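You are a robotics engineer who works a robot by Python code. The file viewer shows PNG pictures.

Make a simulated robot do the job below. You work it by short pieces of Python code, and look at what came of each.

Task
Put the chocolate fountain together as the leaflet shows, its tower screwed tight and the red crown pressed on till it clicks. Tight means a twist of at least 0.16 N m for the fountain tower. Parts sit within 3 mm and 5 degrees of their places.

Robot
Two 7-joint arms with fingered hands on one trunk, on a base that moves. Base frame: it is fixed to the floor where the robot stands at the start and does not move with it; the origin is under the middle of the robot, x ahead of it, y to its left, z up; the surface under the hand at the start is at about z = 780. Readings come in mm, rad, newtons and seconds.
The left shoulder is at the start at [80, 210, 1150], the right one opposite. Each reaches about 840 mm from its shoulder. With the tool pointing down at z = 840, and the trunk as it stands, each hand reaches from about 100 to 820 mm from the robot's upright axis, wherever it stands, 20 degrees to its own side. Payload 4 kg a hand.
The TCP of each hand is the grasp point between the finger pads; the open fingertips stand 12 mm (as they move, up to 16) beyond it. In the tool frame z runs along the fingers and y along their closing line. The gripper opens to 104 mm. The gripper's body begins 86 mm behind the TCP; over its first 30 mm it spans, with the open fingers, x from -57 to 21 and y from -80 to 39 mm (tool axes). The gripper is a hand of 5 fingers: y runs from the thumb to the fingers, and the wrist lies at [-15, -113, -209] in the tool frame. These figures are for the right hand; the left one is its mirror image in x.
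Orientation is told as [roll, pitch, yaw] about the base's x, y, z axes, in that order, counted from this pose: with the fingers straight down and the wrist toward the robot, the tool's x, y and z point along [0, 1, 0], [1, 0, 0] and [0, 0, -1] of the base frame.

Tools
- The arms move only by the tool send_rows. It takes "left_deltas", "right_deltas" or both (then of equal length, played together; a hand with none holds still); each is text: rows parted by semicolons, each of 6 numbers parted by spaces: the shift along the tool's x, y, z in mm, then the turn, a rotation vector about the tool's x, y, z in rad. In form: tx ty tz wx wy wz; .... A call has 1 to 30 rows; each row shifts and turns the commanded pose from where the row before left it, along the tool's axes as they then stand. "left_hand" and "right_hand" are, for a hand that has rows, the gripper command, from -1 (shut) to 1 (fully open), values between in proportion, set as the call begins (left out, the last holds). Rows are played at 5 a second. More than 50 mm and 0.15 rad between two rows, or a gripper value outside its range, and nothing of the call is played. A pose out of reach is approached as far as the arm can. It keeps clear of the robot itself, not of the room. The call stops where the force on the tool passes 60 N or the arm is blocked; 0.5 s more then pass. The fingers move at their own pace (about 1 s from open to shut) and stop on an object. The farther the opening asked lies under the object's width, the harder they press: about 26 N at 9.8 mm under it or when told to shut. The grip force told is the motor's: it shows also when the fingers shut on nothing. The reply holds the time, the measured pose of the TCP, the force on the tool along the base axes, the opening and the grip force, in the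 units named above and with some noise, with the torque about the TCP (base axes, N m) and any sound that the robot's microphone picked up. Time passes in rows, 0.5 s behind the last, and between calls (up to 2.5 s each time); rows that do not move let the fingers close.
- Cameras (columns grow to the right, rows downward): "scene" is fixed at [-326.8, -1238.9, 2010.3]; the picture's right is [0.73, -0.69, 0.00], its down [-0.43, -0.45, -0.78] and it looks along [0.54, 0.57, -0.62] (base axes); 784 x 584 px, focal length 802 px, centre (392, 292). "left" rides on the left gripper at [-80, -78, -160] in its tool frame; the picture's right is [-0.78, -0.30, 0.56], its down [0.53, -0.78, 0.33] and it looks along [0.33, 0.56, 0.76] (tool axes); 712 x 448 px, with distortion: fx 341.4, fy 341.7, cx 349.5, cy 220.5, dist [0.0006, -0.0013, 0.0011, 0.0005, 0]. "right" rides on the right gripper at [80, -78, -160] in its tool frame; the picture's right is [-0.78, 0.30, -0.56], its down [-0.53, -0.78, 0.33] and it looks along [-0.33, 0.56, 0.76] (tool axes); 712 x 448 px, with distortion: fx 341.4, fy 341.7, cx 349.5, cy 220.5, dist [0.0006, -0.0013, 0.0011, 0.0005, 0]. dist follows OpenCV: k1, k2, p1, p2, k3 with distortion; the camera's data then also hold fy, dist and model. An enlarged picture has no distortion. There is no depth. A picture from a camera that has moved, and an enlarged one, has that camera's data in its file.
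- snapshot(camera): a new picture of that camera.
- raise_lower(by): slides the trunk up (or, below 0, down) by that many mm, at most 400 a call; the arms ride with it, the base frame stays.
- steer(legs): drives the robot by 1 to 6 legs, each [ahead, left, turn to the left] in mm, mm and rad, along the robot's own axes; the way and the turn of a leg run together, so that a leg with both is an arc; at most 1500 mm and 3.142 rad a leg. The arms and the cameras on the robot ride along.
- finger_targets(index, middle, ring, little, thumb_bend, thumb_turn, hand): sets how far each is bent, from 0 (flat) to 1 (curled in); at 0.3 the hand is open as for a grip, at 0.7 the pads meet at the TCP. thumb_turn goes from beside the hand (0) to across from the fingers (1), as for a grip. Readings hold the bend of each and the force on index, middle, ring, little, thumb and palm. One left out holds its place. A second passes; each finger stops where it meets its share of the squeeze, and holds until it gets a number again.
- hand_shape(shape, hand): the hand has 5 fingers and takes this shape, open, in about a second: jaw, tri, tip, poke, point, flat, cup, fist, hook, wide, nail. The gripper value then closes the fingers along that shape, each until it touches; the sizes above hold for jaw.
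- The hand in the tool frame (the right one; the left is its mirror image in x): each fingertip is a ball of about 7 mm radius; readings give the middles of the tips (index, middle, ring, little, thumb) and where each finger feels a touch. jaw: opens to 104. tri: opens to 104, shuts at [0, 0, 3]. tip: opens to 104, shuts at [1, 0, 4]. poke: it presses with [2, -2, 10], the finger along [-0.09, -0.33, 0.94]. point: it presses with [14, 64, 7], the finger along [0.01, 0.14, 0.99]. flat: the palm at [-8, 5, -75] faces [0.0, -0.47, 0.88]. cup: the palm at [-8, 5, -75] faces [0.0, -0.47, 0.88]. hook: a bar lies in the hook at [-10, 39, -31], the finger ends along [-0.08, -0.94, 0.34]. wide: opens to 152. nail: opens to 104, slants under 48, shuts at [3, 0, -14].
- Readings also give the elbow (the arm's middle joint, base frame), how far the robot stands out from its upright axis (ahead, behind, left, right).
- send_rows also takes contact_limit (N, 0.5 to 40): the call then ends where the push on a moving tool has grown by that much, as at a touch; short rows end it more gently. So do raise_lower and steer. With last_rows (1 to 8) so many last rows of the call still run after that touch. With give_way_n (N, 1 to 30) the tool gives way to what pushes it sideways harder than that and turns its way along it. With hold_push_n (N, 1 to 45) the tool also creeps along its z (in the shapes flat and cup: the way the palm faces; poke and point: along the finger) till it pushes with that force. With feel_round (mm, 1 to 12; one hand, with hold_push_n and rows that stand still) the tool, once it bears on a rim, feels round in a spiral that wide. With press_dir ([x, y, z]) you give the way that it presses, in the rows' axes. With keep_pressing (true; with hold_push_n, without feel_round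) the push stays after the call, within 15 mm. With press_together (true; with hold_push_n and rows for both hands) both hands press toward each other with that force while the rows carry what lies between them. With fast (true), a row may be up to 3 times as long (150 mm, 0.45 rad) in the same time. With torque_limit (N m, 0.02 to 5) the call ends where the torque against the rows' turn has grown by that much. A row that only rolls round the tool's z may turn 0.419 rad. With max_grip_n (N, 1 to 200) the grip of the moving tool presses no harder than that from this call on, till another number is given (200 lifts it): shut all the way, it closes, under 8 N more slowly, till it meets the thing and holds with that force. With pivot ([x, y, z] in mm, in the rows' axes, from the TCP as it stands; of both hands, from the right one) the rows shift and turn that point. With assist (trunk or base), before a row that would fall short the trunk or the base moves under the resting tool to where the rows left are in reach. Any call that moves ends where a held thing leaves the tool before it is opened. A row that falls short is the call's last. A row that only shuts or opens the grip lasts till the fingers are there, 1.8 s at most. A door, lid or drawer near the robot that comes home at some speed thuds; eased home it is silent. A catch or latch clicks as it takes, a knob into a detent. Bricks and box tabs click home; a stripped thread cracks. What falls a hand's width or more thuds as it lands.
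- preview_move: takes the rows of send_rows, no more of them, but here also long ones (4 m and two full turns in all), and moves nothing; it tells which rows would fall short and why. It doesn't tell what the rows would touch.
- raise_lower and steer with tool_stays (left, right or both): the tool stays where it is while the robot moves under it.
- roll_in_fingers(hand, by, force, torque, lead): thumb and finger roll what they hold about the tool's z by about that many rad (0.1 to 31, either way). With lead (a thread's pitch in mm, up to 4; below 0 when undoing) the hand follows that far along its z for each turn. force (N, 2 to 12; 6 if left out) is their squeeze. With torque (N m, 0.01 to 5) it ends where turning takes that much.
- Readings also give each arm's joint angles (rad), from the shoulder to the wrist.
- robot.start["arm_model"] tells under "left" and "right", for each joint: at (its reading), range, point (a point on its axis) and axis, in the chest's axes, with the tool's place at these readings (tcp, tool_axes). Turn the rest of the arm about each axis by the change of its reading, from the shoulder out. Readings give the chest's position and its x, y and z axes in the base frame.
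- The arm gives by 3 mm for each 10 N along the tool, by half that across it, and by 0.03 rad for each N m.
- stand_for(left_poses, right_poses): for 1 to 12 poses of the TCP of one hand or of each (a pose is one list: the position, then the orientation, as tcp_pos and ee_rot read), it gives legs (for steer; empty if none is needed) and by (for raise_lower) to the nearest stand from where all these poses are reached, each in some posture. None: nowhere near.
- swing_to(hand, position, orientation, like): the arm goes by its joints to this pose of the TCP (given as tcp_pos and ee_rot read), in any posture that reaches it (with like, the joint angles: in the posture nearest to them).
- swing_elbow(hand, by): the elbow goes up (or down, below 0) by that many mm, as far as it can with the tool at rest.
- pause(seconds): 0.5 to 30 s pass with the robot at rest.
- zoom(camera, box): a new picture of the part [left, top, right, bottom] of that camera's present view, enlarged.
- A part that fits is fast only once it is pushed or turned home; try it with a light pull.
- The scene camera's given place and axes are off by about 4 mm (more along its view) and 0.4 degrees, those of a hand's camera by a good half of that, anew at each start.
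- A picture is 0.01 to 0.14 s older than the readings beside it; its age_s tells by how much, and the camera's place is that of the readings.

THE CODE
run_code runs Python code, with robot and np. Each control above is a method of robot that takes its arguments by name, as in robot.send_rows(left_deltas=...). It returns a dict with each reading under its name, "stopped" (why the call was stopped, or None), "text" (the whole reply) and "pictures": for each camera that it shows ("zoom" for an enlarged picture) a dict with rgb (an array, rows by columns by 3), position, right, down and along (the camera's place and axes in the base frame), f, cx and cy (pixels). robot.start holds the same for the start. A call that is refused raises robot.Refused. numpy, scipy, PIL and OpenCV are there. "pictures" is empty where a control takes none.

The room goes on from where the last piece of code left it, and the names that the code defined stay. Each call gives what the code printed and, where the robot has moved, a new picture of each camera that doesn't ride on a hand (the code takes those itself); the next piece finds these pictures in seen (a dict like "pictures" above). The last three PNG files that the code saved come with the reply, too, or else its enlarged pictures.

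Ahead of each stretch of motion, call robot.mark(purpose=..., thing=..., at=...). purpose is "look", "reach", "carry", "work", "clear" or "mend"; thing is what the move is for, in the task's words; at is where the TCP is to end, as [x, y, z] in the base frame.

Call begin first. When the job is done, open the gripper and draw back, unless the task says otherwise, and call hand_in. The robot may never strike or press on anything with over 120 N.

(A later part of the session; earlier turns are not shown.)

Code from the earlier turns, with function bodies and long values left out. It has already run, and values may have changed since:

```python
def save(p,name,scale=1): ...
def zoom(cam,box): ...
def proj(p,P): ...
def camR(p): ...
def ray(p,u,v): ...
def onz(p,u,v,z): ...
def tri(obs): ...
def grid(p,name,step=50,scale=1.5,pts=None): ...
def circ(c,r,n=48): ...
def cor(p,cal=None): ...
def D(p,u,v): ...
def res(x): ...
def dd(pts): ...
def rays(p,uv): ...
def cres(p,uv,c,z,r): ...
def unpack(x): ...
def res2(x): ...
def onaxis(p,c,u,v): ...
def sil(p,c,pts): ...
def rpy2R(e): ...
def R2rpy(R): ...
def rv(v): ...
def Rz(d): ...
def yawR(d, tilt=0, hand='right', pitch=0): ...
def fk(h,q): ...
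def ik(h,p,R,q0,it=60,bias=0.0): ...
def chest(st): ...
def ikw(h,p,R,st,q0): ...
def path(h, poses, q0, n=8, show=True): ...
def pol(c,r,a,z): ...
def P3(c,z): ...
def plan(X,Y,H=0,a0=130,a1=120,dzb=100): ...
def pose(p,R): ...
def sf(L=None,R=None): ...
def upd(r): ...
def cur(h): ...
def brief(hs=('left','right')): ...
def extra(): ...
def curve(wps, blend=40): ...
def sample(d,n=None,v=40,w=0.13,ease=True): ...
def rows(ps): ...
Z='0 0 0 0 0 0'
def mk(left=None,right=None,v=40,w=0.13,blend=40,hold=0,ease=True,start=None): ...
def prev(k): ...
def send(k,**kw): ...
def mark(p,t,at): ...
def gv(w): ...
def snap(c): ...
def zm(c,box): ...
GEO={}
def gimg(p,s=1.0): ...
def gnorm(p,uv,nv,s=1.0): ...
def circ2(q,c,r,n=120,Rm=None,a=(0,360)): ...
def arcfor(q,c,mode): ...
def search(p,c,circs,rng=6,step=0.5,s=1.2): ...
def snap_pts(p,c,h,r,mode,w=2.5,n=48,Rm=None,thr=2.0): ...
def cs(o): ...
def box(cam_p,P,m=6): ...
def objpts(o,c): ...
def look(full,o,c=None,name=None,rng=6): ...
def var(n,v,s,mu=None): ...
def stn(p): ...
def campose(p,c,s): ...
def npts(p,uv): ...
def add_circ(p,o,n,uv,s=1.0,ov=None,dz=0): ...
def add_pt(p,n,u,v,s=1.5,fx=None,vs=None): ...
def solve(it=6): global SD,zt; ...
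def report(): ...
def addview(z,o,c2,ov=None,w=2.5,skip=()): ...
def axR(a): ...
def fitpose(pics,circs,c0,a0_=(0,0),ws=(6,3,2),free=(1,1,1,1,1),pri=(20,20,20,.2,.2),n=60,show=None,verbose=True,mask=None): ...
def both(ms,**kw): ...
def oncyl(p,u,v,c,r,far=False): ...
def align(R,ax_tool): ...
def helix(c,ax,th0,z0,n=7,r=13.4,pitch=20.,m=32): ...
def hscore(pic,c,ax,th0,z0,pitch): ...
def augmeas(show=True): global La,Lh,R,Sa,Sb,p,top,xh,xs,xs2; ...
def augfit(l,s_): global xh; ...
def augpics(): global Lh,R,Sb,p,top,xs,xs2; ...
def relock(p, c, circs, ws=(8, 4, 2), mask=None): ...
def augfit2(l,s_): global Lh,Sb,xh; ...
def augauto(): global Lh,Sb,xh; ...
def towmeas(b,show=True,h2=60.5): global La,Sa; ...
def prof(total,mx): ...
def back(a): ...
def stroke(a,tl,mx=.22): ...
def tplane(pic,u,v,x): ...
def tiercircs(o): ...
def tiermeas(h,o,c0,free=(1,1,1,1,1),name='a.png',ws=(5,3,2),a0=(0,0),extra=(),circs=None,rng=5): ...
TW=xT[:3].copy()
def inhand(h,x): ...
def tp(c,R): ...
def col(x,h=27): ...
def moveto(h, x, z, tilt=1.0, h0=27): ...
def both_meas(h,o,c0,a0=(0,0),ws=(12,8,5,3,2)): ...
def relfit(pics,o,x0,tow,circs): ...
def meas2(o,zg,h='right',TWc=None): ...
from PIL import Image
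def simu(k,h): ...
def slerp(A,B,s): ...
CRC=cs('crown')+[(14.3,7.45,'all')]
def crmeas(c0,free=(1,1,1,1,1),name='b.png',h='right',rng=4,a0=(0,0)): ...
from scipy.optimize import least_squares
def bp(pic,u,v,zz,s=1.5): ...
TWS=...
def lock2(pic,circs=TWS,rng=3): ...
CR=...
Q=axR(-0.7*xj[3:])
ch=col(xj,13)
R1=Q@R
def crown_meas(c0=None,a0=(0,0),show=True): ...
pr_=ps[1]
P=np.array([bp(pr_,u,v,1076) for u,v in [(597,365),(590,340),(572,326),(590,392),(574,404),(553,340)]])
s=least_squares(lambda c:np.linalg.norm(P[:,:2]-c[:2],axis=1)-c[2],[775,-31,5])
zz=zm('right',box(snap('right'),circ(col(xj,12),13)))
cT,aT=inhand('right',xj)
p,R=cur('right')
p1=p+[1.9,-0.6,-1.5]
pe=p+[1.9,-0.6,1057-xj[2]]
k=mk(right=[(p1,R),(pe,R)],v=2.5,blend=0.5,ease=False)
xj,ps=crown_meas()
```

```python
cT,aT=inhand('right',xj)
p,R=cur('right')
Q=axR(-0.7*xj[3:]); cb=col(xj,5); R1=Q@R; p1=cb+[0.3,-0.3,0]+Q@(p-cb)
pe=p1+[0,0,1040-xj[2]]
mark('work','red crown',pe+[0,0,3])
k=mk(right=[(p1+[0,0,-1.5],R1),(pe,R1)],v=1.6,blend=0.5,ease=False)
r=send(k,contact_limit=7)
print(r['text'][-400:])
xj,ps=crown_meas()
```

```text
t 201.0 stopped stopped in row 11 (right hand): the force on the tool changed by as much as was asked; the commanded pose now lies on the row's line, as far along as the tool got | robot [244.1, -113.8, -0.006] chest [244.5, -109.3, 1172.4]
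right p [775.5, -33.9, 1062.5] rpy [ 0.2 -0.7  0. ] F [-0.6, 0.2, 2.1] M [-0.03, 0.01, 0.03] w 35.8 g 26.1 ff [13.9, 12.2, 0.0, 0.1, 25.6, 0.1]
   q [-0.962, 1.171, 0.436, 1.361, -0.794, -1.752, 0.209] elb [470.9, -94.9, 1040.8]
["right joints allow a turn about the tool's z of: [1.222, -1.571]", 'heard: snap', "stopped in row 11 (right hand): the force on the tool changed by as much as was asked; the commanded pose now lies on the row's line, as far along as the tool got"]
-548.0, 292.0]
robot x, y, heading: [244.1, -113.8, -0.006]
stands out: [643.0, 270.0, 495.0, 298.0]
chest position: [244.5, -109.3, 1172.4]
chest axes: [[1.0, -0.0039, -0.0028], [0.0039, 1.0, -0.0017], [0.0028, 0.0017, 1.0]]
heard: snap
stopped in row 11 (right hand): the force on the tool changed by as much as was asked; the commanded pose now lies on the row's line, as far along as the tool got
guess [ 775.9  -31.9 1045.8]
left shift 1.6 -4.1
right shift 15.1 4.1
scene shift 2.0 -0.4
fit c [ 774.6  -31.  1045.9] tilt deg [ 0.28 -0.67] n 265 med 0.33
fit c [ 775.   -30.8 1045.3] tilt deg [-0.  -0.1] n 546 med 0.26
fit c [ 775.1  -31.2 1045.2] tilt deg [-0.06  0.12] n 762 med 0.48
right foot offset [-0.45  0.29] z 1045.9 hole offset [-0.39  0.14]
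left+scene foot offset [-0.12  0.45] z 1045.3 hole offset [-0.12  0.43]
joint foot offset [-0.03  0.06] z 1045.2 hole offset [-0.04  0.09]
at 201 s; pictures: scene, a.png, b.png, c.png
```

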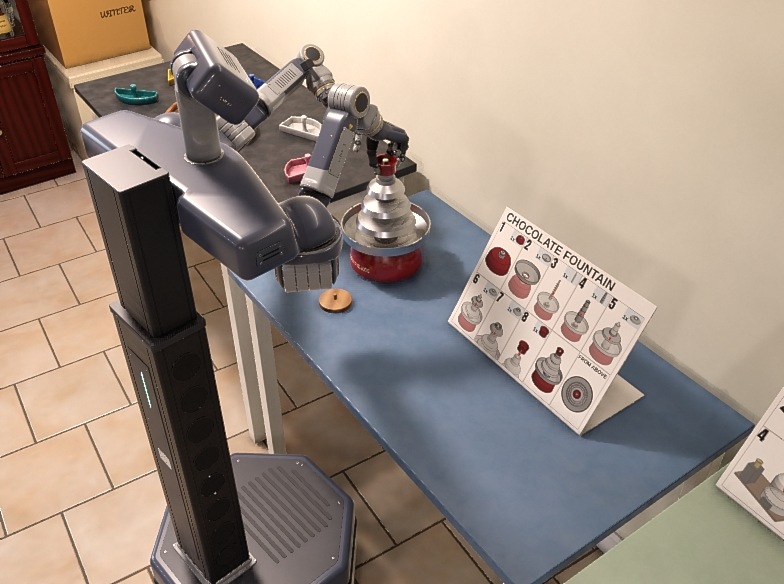

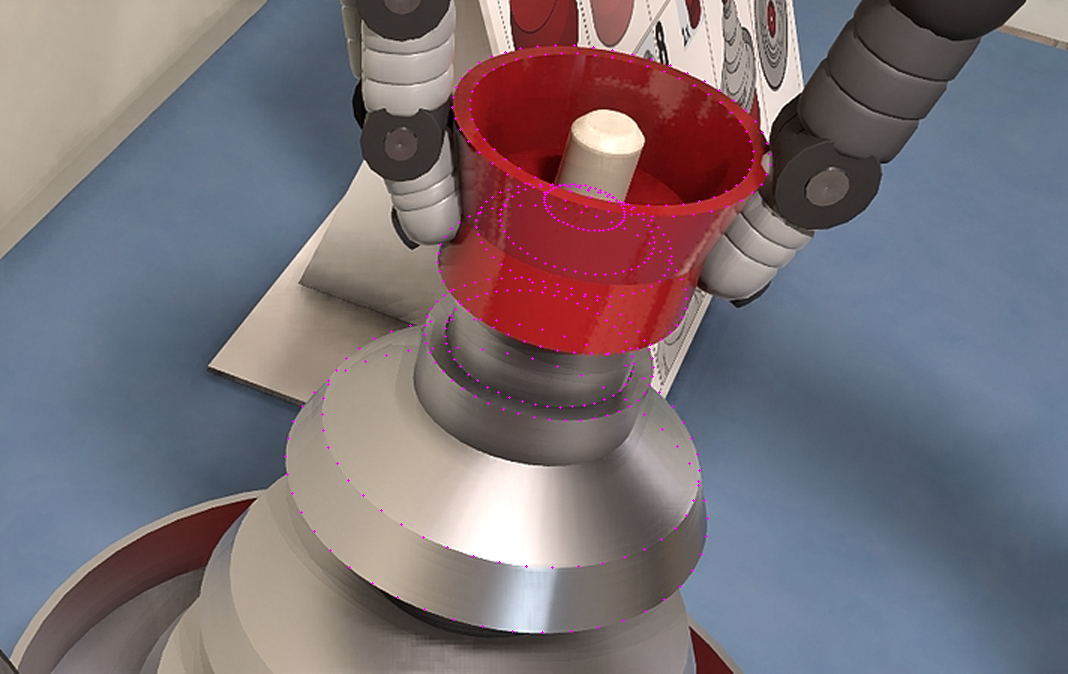

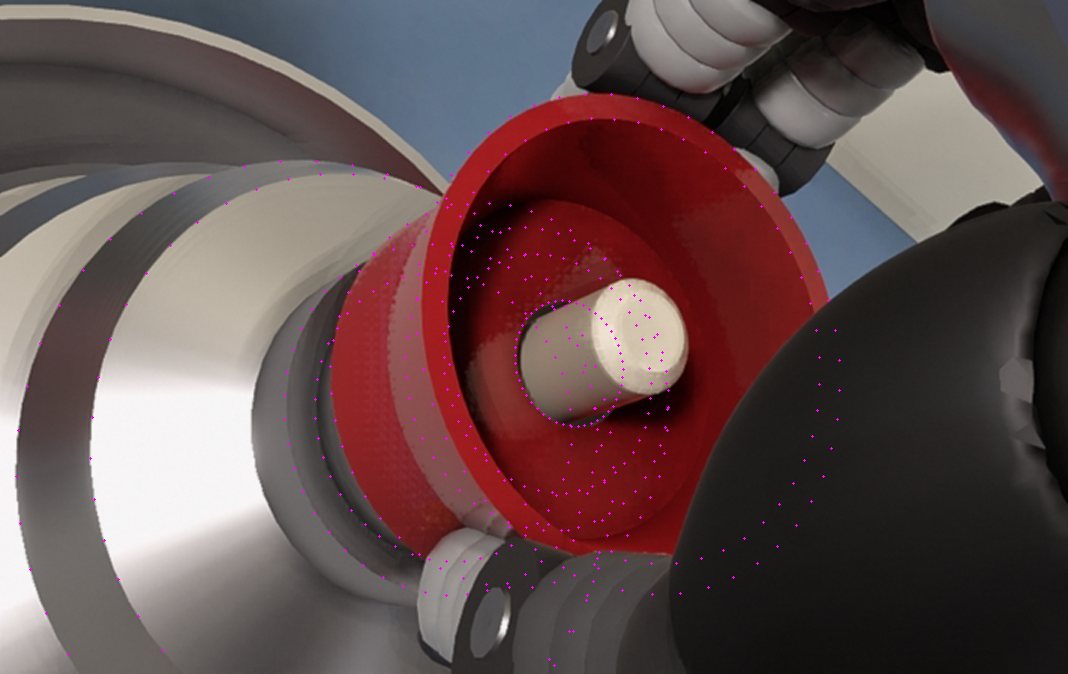

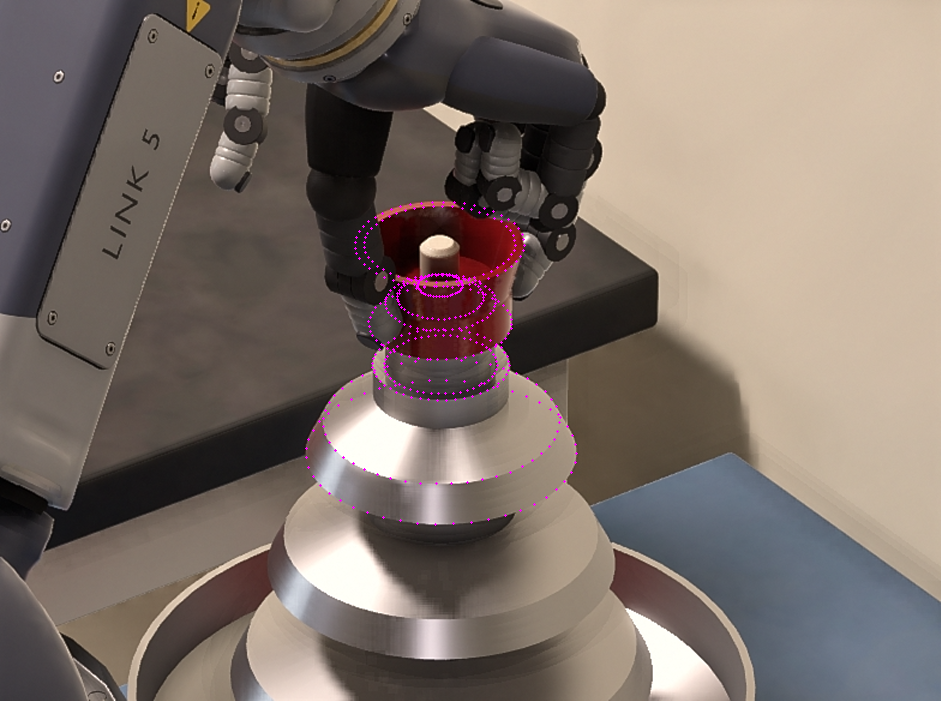

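```python
p,R=cur('right')
mark('work','red crown',p)
r=send({'right_deltas':'; '.join([Z]*4)},hold_push_n=12)
print(r['text'][-300:])
xj2,ps=crown_meas(xj[:3])
```

```text
t 201.9 stopped None | robot [244.2, -113.8, -0.006] chest [244.1, -111.0, 1173.0]
right p [775.2, -32.7, 1061.9] rpy [ 0.5 -1.3  0.1] F [-0.3, 0.4, 13.0] M [-0.04, 0.02, 0.04] w 36.1 g 26.0 ff [14.4, 13.1, 0.0, 0.0, 26.1, 0.0]
   q [-0.962, 1.164, 0.436, 1.365, -0.791, -1.744, 0.215] elb [467.0, -98.1, 1038.7]
["right joints allow a turn about the tool's z of: [1.396, -2.443]"]
a turn about the tool's z of: [1.396, -2.443]
trunk travel left (down, up): [-548.0, 292.0]
robot x, y, heading: [244.2, -113.8, -0.006]
stands out: [642.0, 270.0, 495.0, 298.0]
chest position: [244.1, -111.0, 1173.0]
chest axes: [[1.0, -0.004, -0.0016], [0.004, 1.0, -0.0014], [0.0016, 0.0014, 1.0]]
guess [ 775.1  -31.2 1045.2]
left shift 1.4 -7.0
right shift 2.9 7.0
scene shift 2.1 -0.4
fit c [ 774.6  -30.9 1045.9] tilt deg [-0.2 -0.3] n 265 med 0.32
fit c [ 774.9  -30.8 1045.3] tilt deg [ 0.04 -0.25] n 539 med 0.22
fit c [ 774.9  -31.1 1045.2] tilt deg [-0.03 -0.18] n 804 med 0.39
right foot offset [-0.45  0.39] z 1045.9 hole offset [-0.49  0.33]
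left+scene foot offset [-0.16  0.44] z 1045.3 hole offset [-0.15  0.38]
joint foot offset [-0.14  0.2 ] z 1045.2 hole offset [-0.14  0.16]
at 202 s; pictures: scene, a.png, b.png, c.png
```

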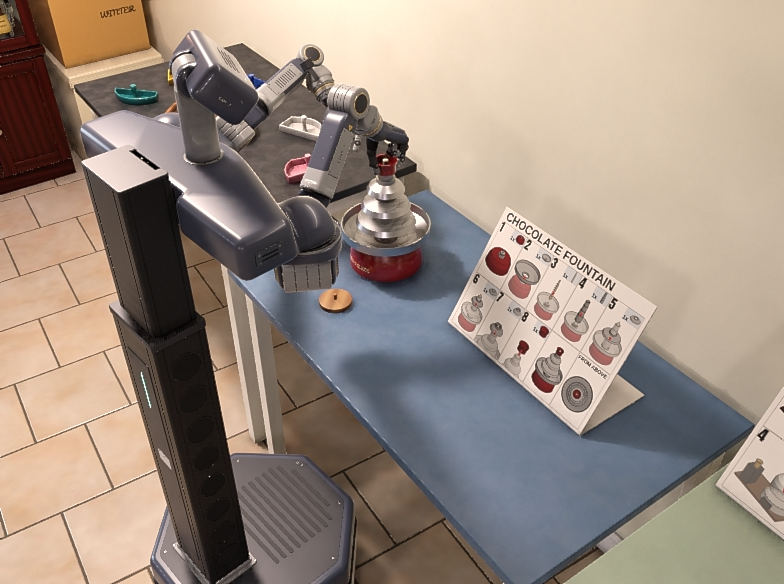

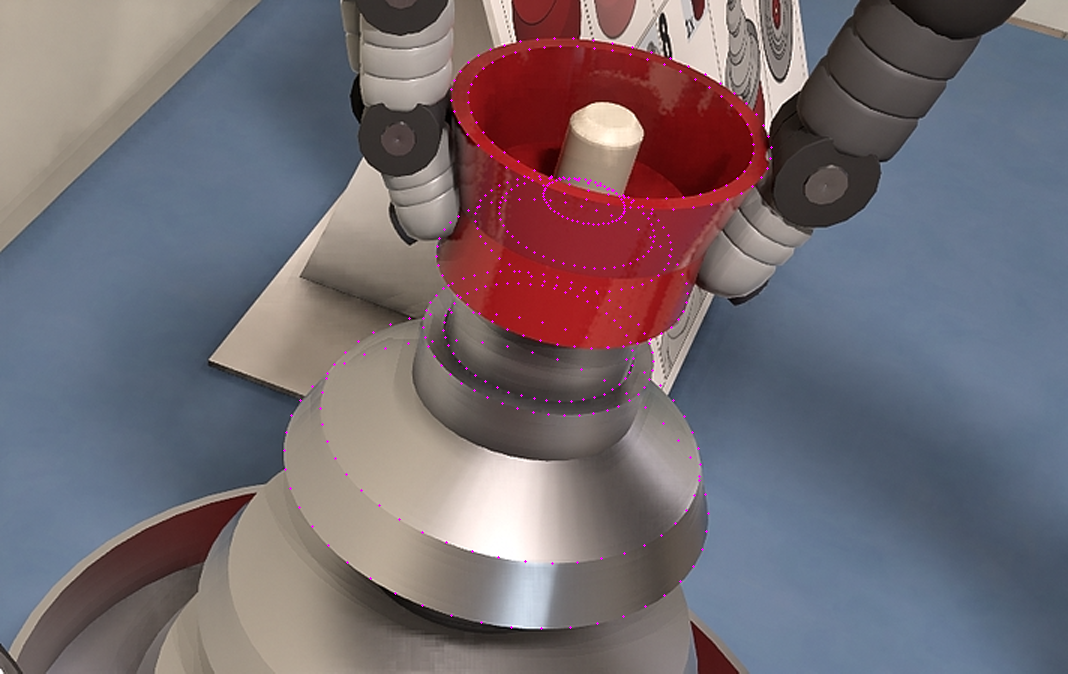

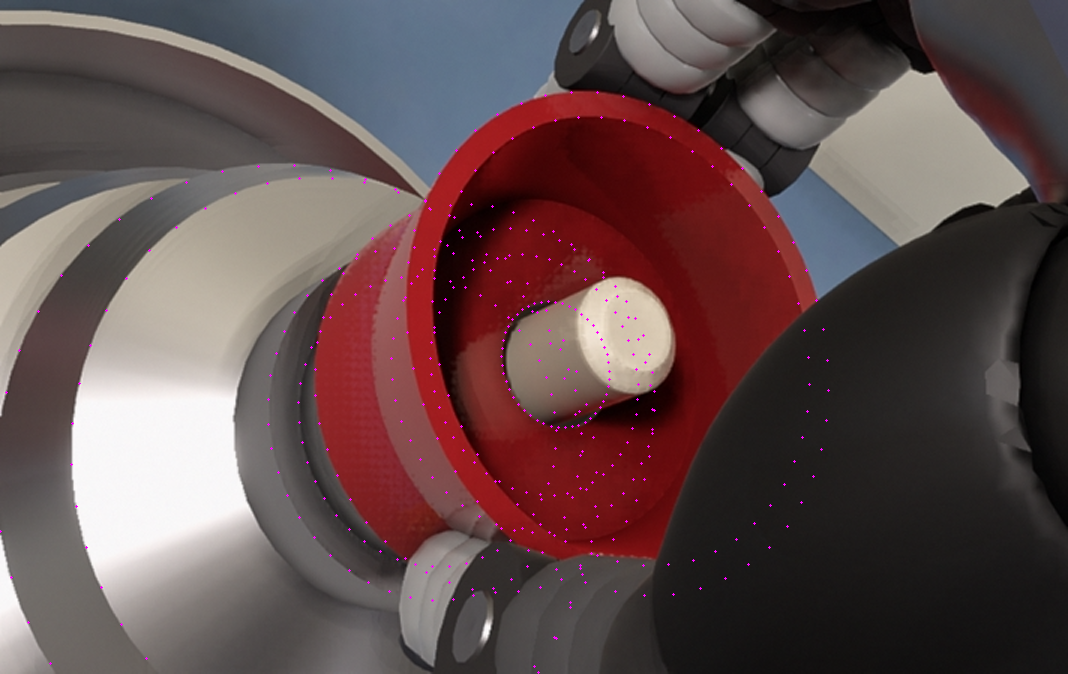

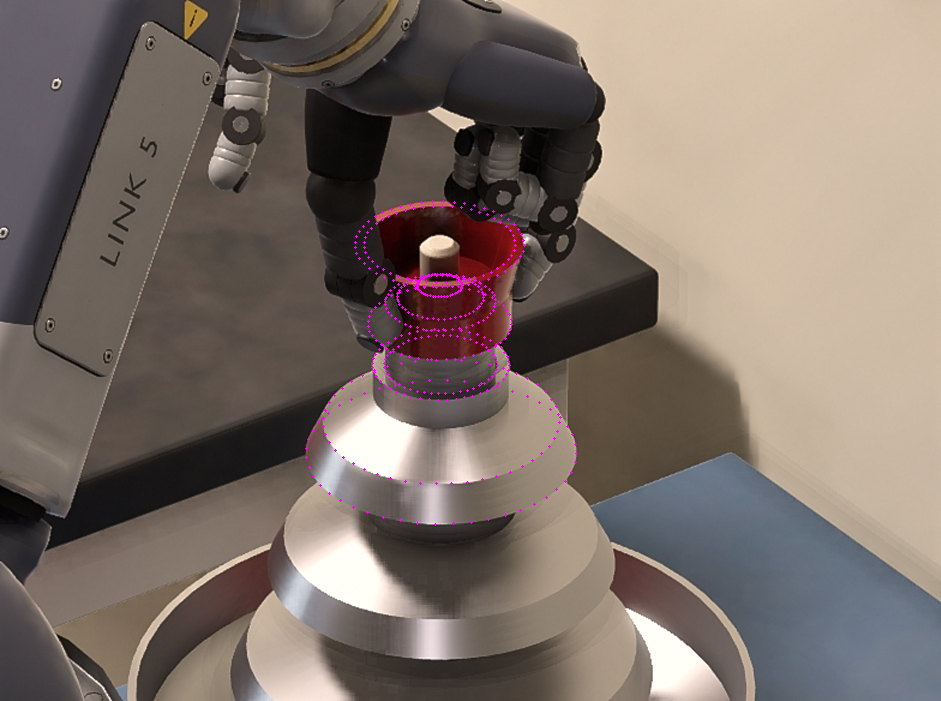

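```python
for i in range(3):
    s=robot.snapshot(camera='scene'); print({k:v for k,v in s.items() if k in('right_contact_force','right_tcp_pos','time_s')}, s['text'][:200])
```

```text
{} taken
{} taken
{} taken
at 202 s; pictures: none, as the robot has not moved
```

```python
r=upd(robot.pause(seconds=0.5)); F=r['right_contact_force'][2]; print(r['right_contact_force'], r['right_tcp_pos'])
up=0.3*(F+3.0)+0.3
p,R=cur('right')
mark('work','red crown',p+[0,0,1])
n=max(2,int(np.ceil(up/0.9)))
d=R.T@np.array([0,0,up/n])
r=send({'right_deltas':'; '.join(['%.2f %.2f %.2f 0 0 0'%tuple(d)]*n+[Z,Z])},contact_limit=float(F+4.0))
print(r['text'][-250:])
```

```text
[-0.9, -0.7, 11.6] [775.3, -32.7, 1061.8]
t 204.2 stopped None | robot [244.2, -113.8, -0.006] chest [245.3, -110.3, 1172.3]
right p [775.6, -34.0, 1061.7] rpy [ 0.1 -0.9  0.1] F [0.2, 0.7, 4.0] M [0.01, -0.01, 0.1] w 36.2 g 26.0 ff [14.9, 13.1, 0.0, 0.0, 25.4, 0.0]
   q [-0.96, 1.169, 0.433, 1.361, -0.792, -1.754, 0.208] elb [467.7, -97.2, 1040.5]
["right joints allow a turn about the tool's z of: [1.222, -1.571]"]
travel left (down, up): [-547.0, 293.0]
robot x, y, heading: [244.2, -113.8, -0.006]
stands out: [643.0, 270.0, 495.0, 298.0]
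chest position: [245.3, -110.3, 1172.3]
chest axes: [[1.0, -0.0039, -0.0028], [0.0039, 1.0, -0.0017], [0.0029, 0.0017, 1.0]]
at 204 s; pictures: scene
```

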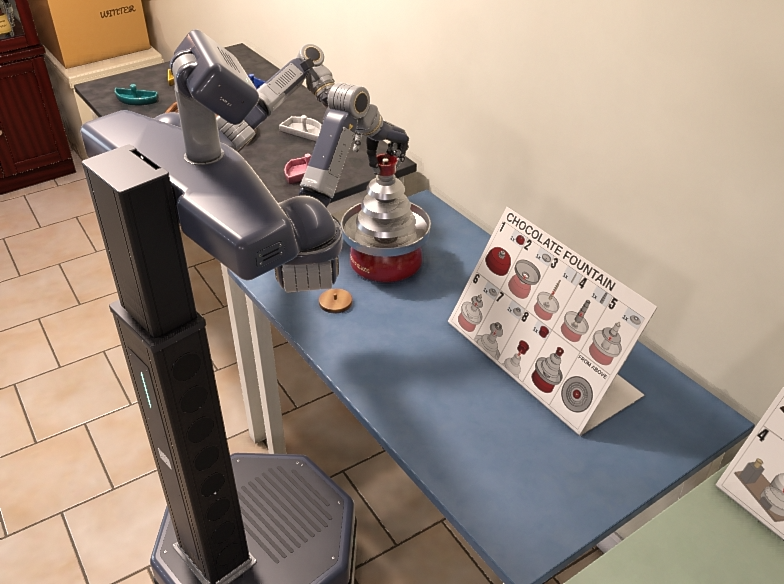

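```python
p,R=cur('right')
d=R.T@np.array([0,0,0.7])
r=send({'right_deltas':'; '.join(['%.2f %.2f %.2f 0 0 0'%tuple(d)]*6+[Z,Z])},contact_limit=6.5)
print(r['text'][-250:])
xj2,ps=crown_meas(xj[:3])
```

```text
t 206.0 stopped None | robot [244.2, -113.8, -0.006] chest [246.8, -109.5, 1172.8]
right p [775.7, -34.1, 1062.2] rpy [-0.1 -0.7  0.2] F [0.7, 0.5, -2.6] M [0.02, 0.02, 0.06] w 36.1 g 25.4 ff [14.1, 12.3, 0.0, 0.1, 24.7, 0.0]
   q [-0.96, 1.173, 0.431, 1.361, -0.792, -1.759, 0.208] elb [469.6, -100.0, 1038.6]
["right joints allow a turn about the tool's z of: [1.222, -2.443]"]
travel left (down, up): [-547.0, 293.0]
robot x, y, heading: [244.2, -113.8, -0.006]
stands out: [643.0, 270.0, 496.0, 298.0]
chest position: [246.8, -109.5, 1172.8]
chest axes: [[1.0, -0.0039, -0.0035], [0.0039, 1.0, -0.0019], [0.0035, 0.0019, 1.0]]
guess [ 775.1  -31.2 1045.2]
left shift 5.8 -5.5
right shift 5.4 6.0
scene shift 2.0 -0.4
fit c [ 774.5  -30.8 1046.4] tilt deg [ 0.02 -0.36] n 261 med 0.27
fit c [ 774.9  -30.9 1045.3] tilt deg [ 0.06 -0.22] n 543 med 0.23
fit c [ 775.   -31.2 1045.3] tilt deg [ 0.07 -0.22] n 800 med 0.49
right foot offset [-0.6   0.46] z 1046.4 hole offset [-0.6   0.38]
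left+scene foot offset [-0.19  0.42] z 1045.3 hole offset [-0.18  0.37]
joint foot offset [-0.09  0.13] z 1045.3 hole offset [-0.08  0.08]
at 206 s; pictures: scene, a.png, b.png, c.png
```

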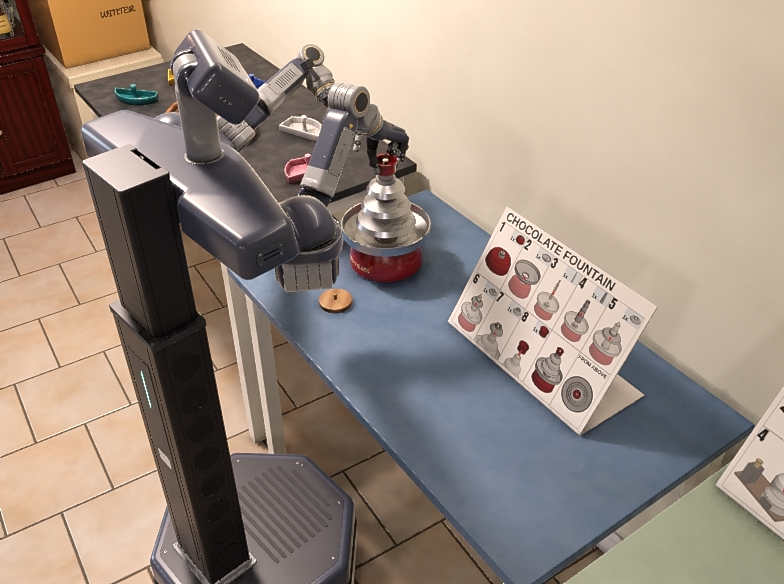

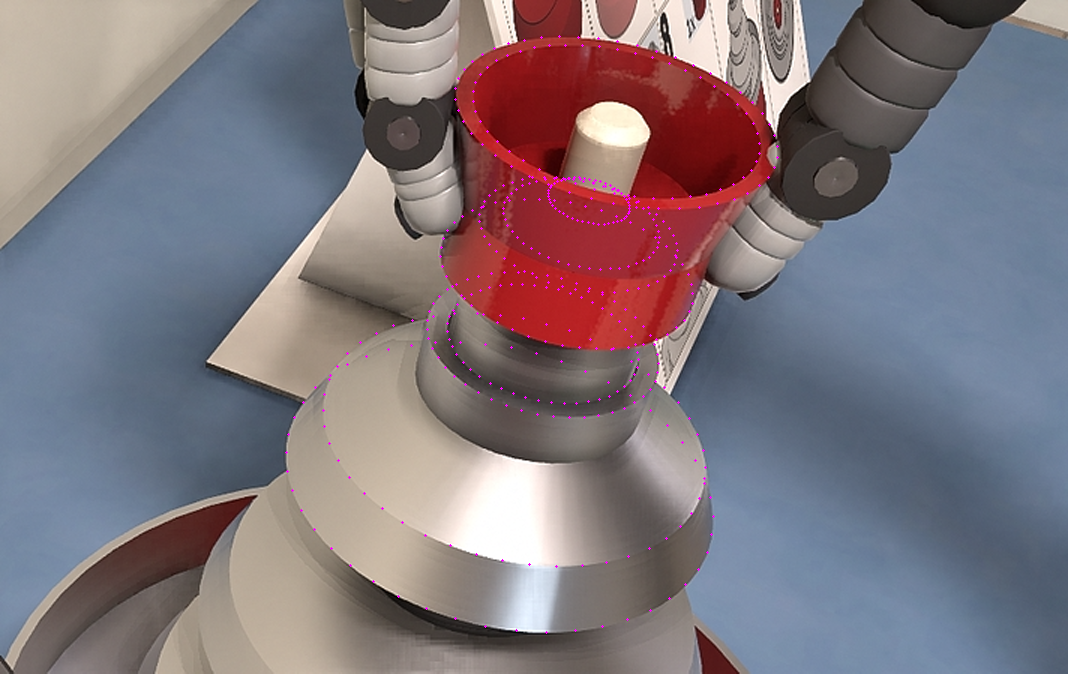

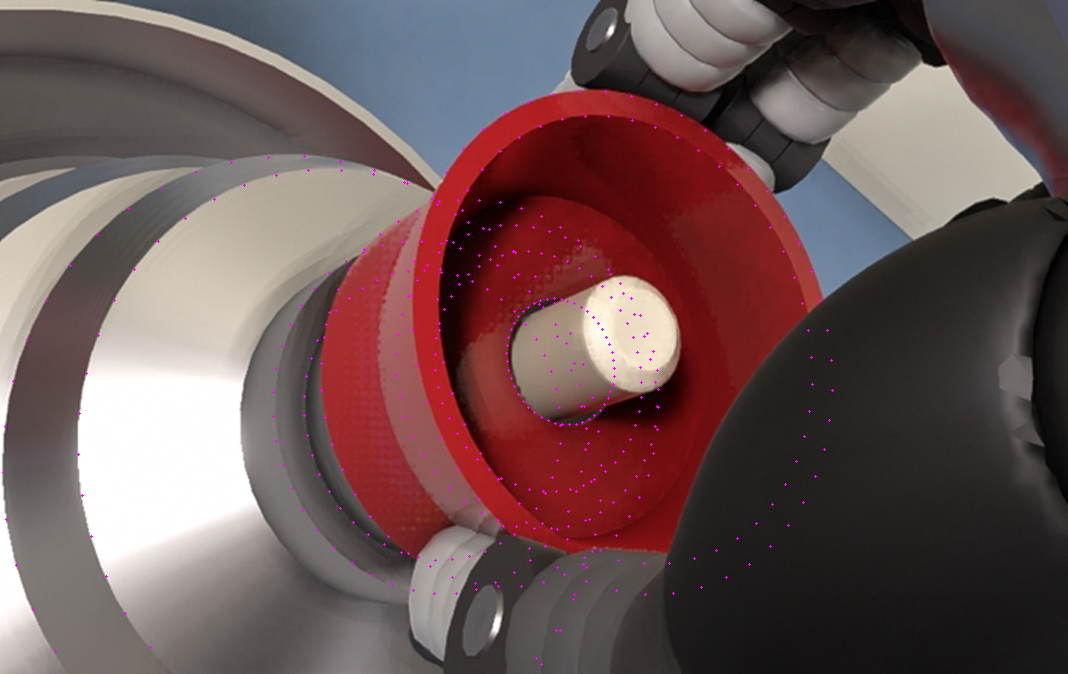

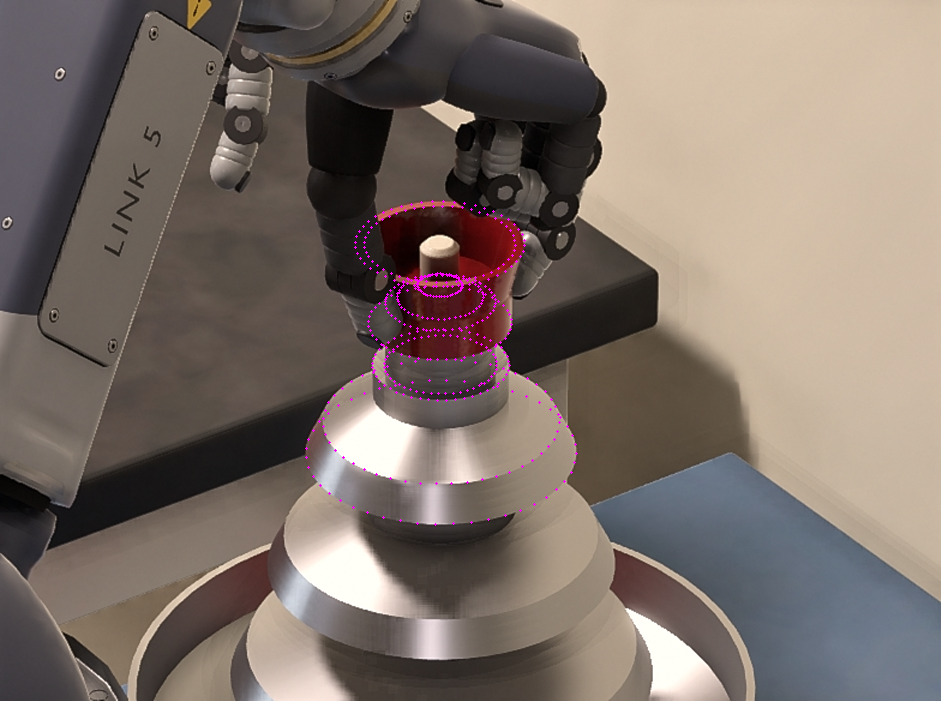

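```python
p,R=cur('right')
pe=np.array([705,-205,1130.])
k=mk(right=[(p+[0,0,55],R),(pe,Rz(10)@R)],v=25,blend=20)
prev(k)
mark('clear','red crown',pe)
r=send({'right_deltas':Z},right_hand=gv(86))
print(r['right_fingertips'])
assert r['right_grip_width']>75
r=send(k,right_hand=1)
brief(['left'])
Fl=snap('left');La=zm('left',box(Fl,np.vstack([circ(P3(TW,1078),34),circ(P3(TW,901),112),circ(P3(TW,780),90)])))
zs=zm('scene',[315,140,455,290])
grid(cor(La),'a.png',0,1.5,[]);grid(cor(zs),'b.png',0,1.5,[])
zl=zm('scene',[440,200,670,440]);grid(cor(zl),'c.png',0,1.5,[])
```

```text
{'right_deltas': 11}
every row is in reach
right fingertips at the last pose, as now bent (base frame): [[729.0, -193.0, 1127.0], [731.0, -209.0, 1127.0], [702.0, -231.0, 1195.0], [704.0, -243.0, 1201.0], [677.0, -210.0, 1127.0]]
t 207.7 stopped None | robot [244.2, -113.8, -0.006] chest [246.4, -109.8, 1172.8]
right p [774.8, -33.7, 1064.0] rpy [-0.1 -0.8  0.1] F [0.2, -0.8, -0.8] M [0.01, 0.01, 0.03] w 86.1 g 0.0 ff [0.0, 0.1, 0.1, 0.0, 0.0, 0.0]
   q [-0.958, 1.176, 0.429, 1.358, -0.796, -1.759, 0.209] elb [468.6, -97.1, 1041.6]
["right joints allow a turn about the tool's z of: [1.222, -2.443]"]
[[7.8, 50.4, 4.1], [-8.7, 49.9, 3.9], [-25.0, -7.2, -56.4], [-35.8, -7.7, -62.8], [0.0, -50.5, 2.4]]
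t 210.3 stopped None | robot [244.2, -113.8, -0.006] chest [245.2, -109.9, 1176.5]
right p [704.0, -205.3, 1130.8] rpy [-0.2 -0.8 10. ] F [-1.0, -0.1, 0.7] M [-0.01, 0.02, 0.01] w 101.8 g 0.0 ff [0.0, 0.0, 0.0, 0.1, 0.0, 0.0]
   q [-1.031, 1.489, 0.801, 1.868, -1.145, -1.895, -0.728] elb [462.2, -63.6, 1135.2]
["right joints allow a turn about the tool's z of: [1.92, -0.524]"]
t 210.3 stopped None | robot [244.2, -113.8, -0.006] chest [245.2, -109.9, 1176.5]
left p [789.8, 150.2, 1032.9] rpy [-41.    0.  -54.4] F [-1.0, 0.9, -0.3] M [0.0, -0.01, 0.02] w 67.9 g 0.0 ff [0.0, 0.0, 0.0, 0.0, 0.0, 0.0]
   q [0.609, 1.388, -0.766, 0.548, 1.726, -1.957, -0.627] elb [553.7, 276.1, 1104.5]
at 210 s; pictures: scene, a.png, b.png, c.png
```

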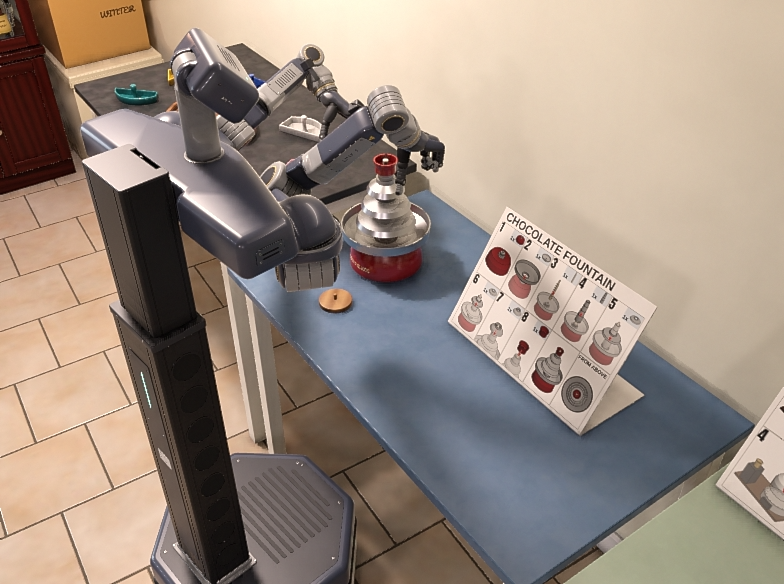

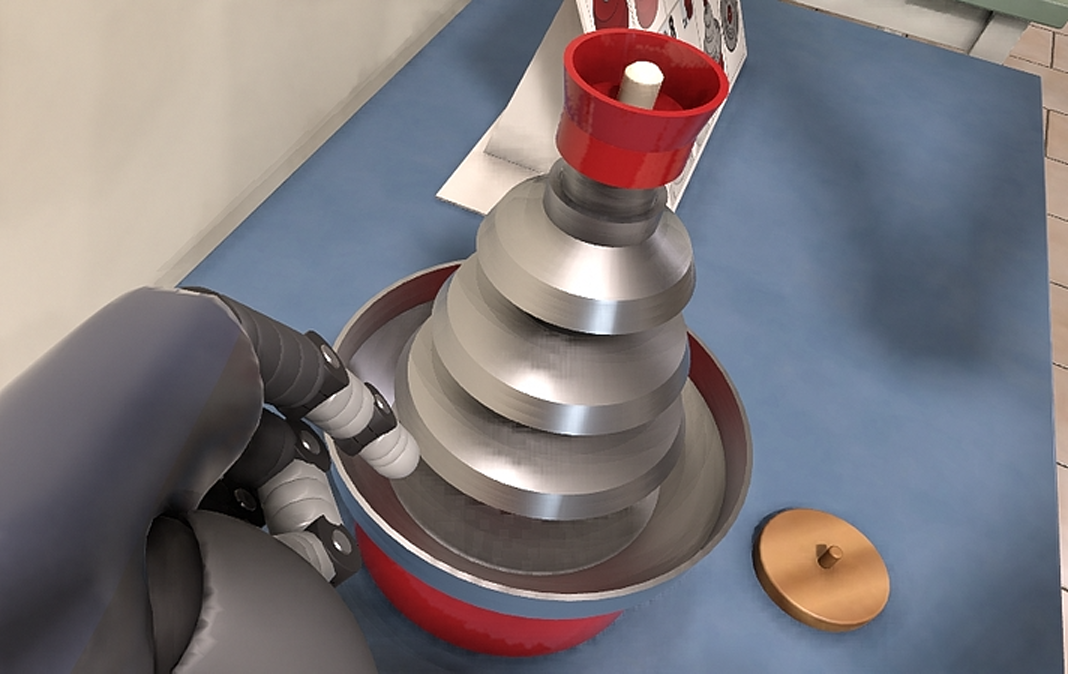

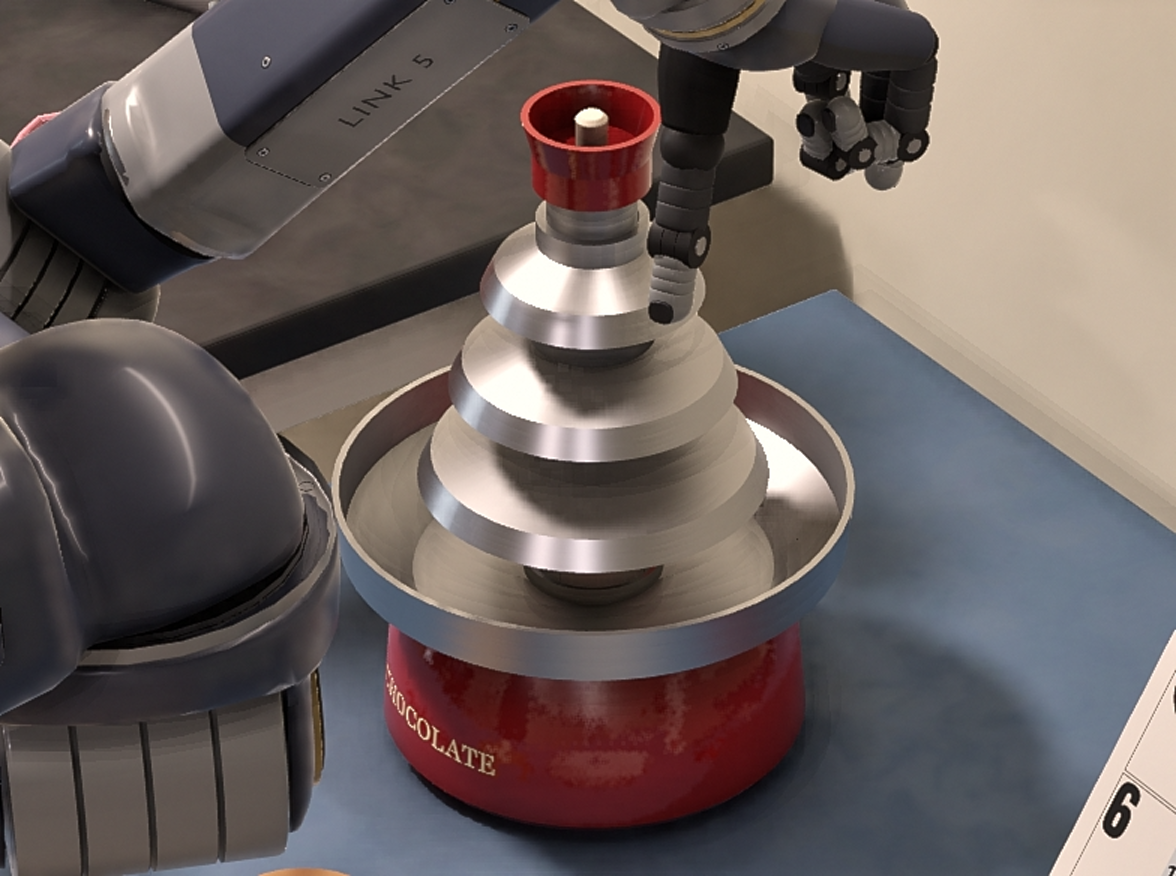

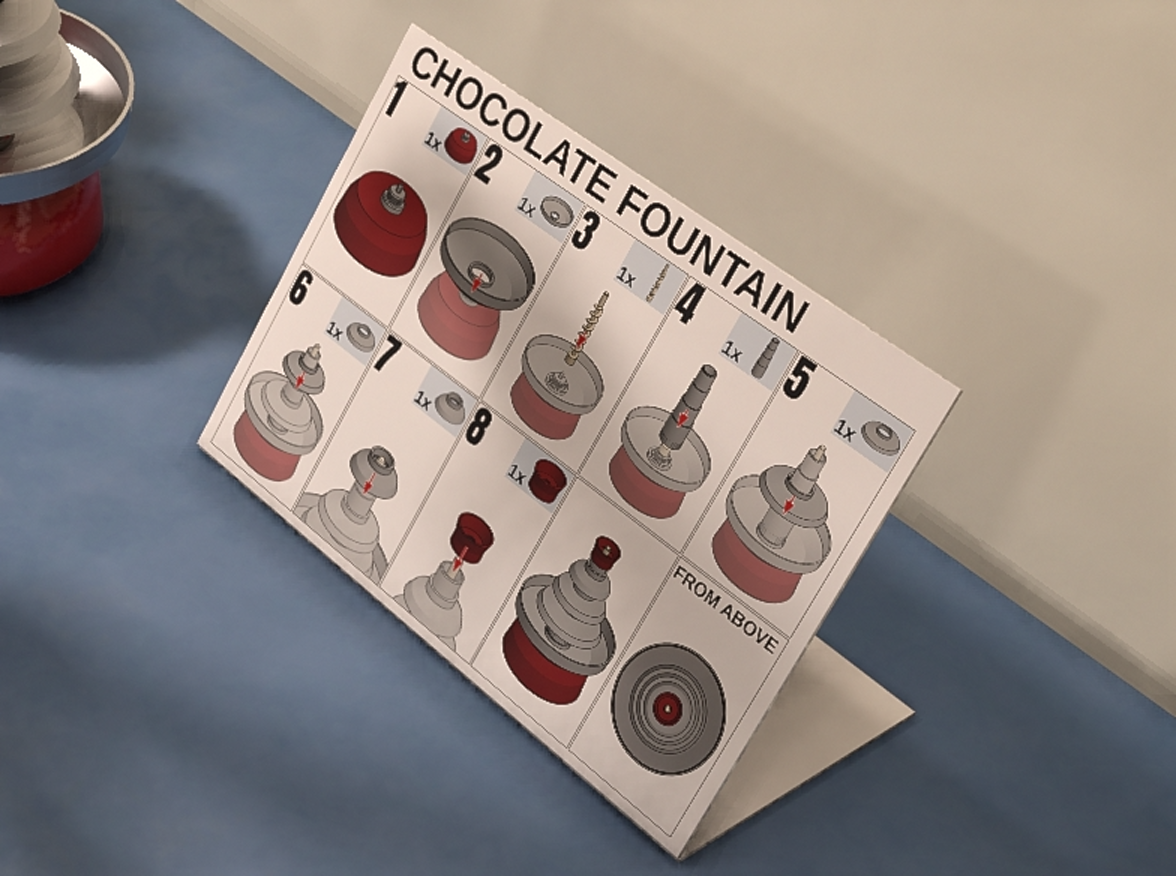

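```python
pa,pb=lock2(La),lock2(zs)
ov=[]
for o,zf in (('big',905.3),('mid',950.3),('small',995.3)):
    g=GEO[o]; cc=[(g['sh'][0],g['sh'][1],'near'),(g['bot'][0],g['bot'][1],'near')]
    x=fitpose([pa,pb],cc,P3(TW,zf),(0,0),ws=(5,3,2),n=100,verbose=False)
    print(o,'offset',np.round(x[:3]-P3(TW,zf),1),'tilt',np.round(np.degrees(x[3:]),1))
    ov+=[circ([0,0,h],r)@axR(x[3:]).T+x[:3] for h,r,m in cc]
x=fitpose([pa,pb],CR,P3(TW,1045.2),(0,0),ws=(5,3,2),n=100,verbose=False);print('crown',np.round(x[:3]-P3(TW,1045.2),1),np.round(np.degrees(x[3:]),1))
ov+=[circ([0,0,h],r)@axR(x[3:]).T+x[:3] for h,r,m in CR['left']]
cc=[(46,109.86,'all'),(46,106.74,'all'),(23.8,109.49,'near')]
x=fitpose([pa,pb],cc,P3(TW,855),(0,0),ws=(6,3,2),n=100,verbose=False);print('bowl',np.round(x[:3]-P3(TW,855),1),np.round(np.degrees(x[3:]),1))
ov+=[circ([0,0,h],r)@axR(x[3:]).T+x[:3] for h,r,m in cc]
grid(cor(pb),'a.png',0,1.2,ov)
zf_=zm('scene',[525,335,590,400]);grid(cor(zf_),'b.png',0,1.2,[])
s0=robot.start['pictures']['scene']['rgb'];s1=snap('scene')['rgb']
Image.fromarray(np.hstack([s0,s1])).save('c.png')
```

```text
left shift 2.8 -2.8
scene shift 0.9 -0.4
big offset [ 0.4  1.2 -0.4] tilt [ 0.2 -0.2]
mid offset [ 0.1  0.6 -0.2] tilt [ 0.1 -0. ]
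small offset [-0.   0.  -0.1] tilt [ 0.  -0.1]
crown [-0.1  0.3  0.1] [ 0.1 -0.1]
bowl [ 0.5  1.2 -1.6] [-0.  -0.1]
at 210 s; pictures: a.png, b.png, c.png
```

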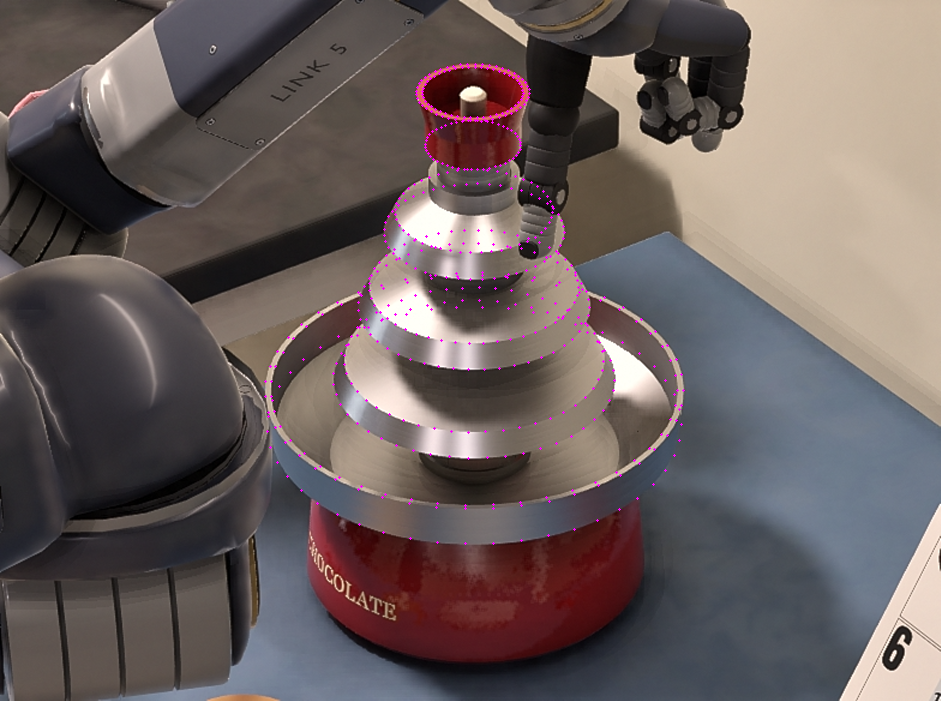

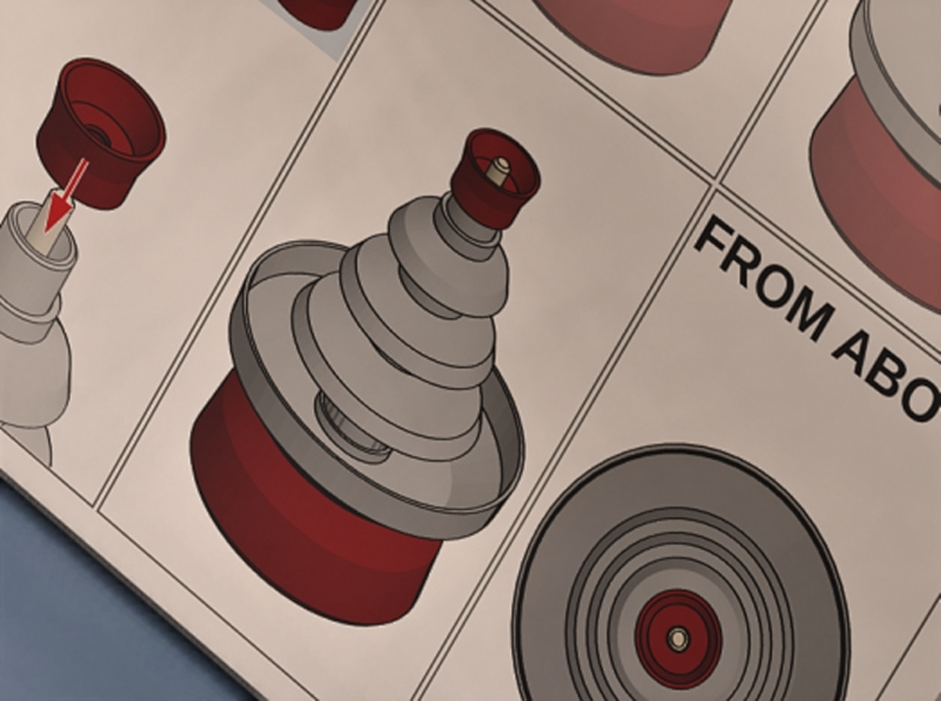

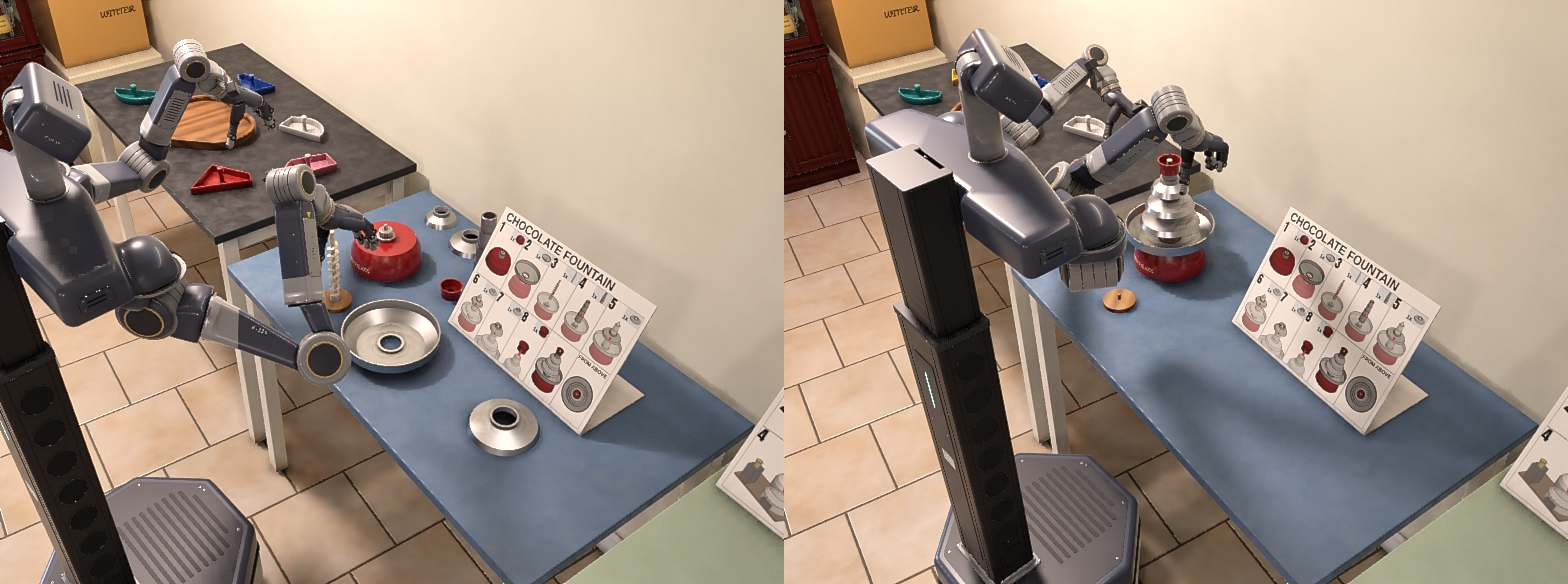

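Request:
hand_in()

```text
Handed in.
```

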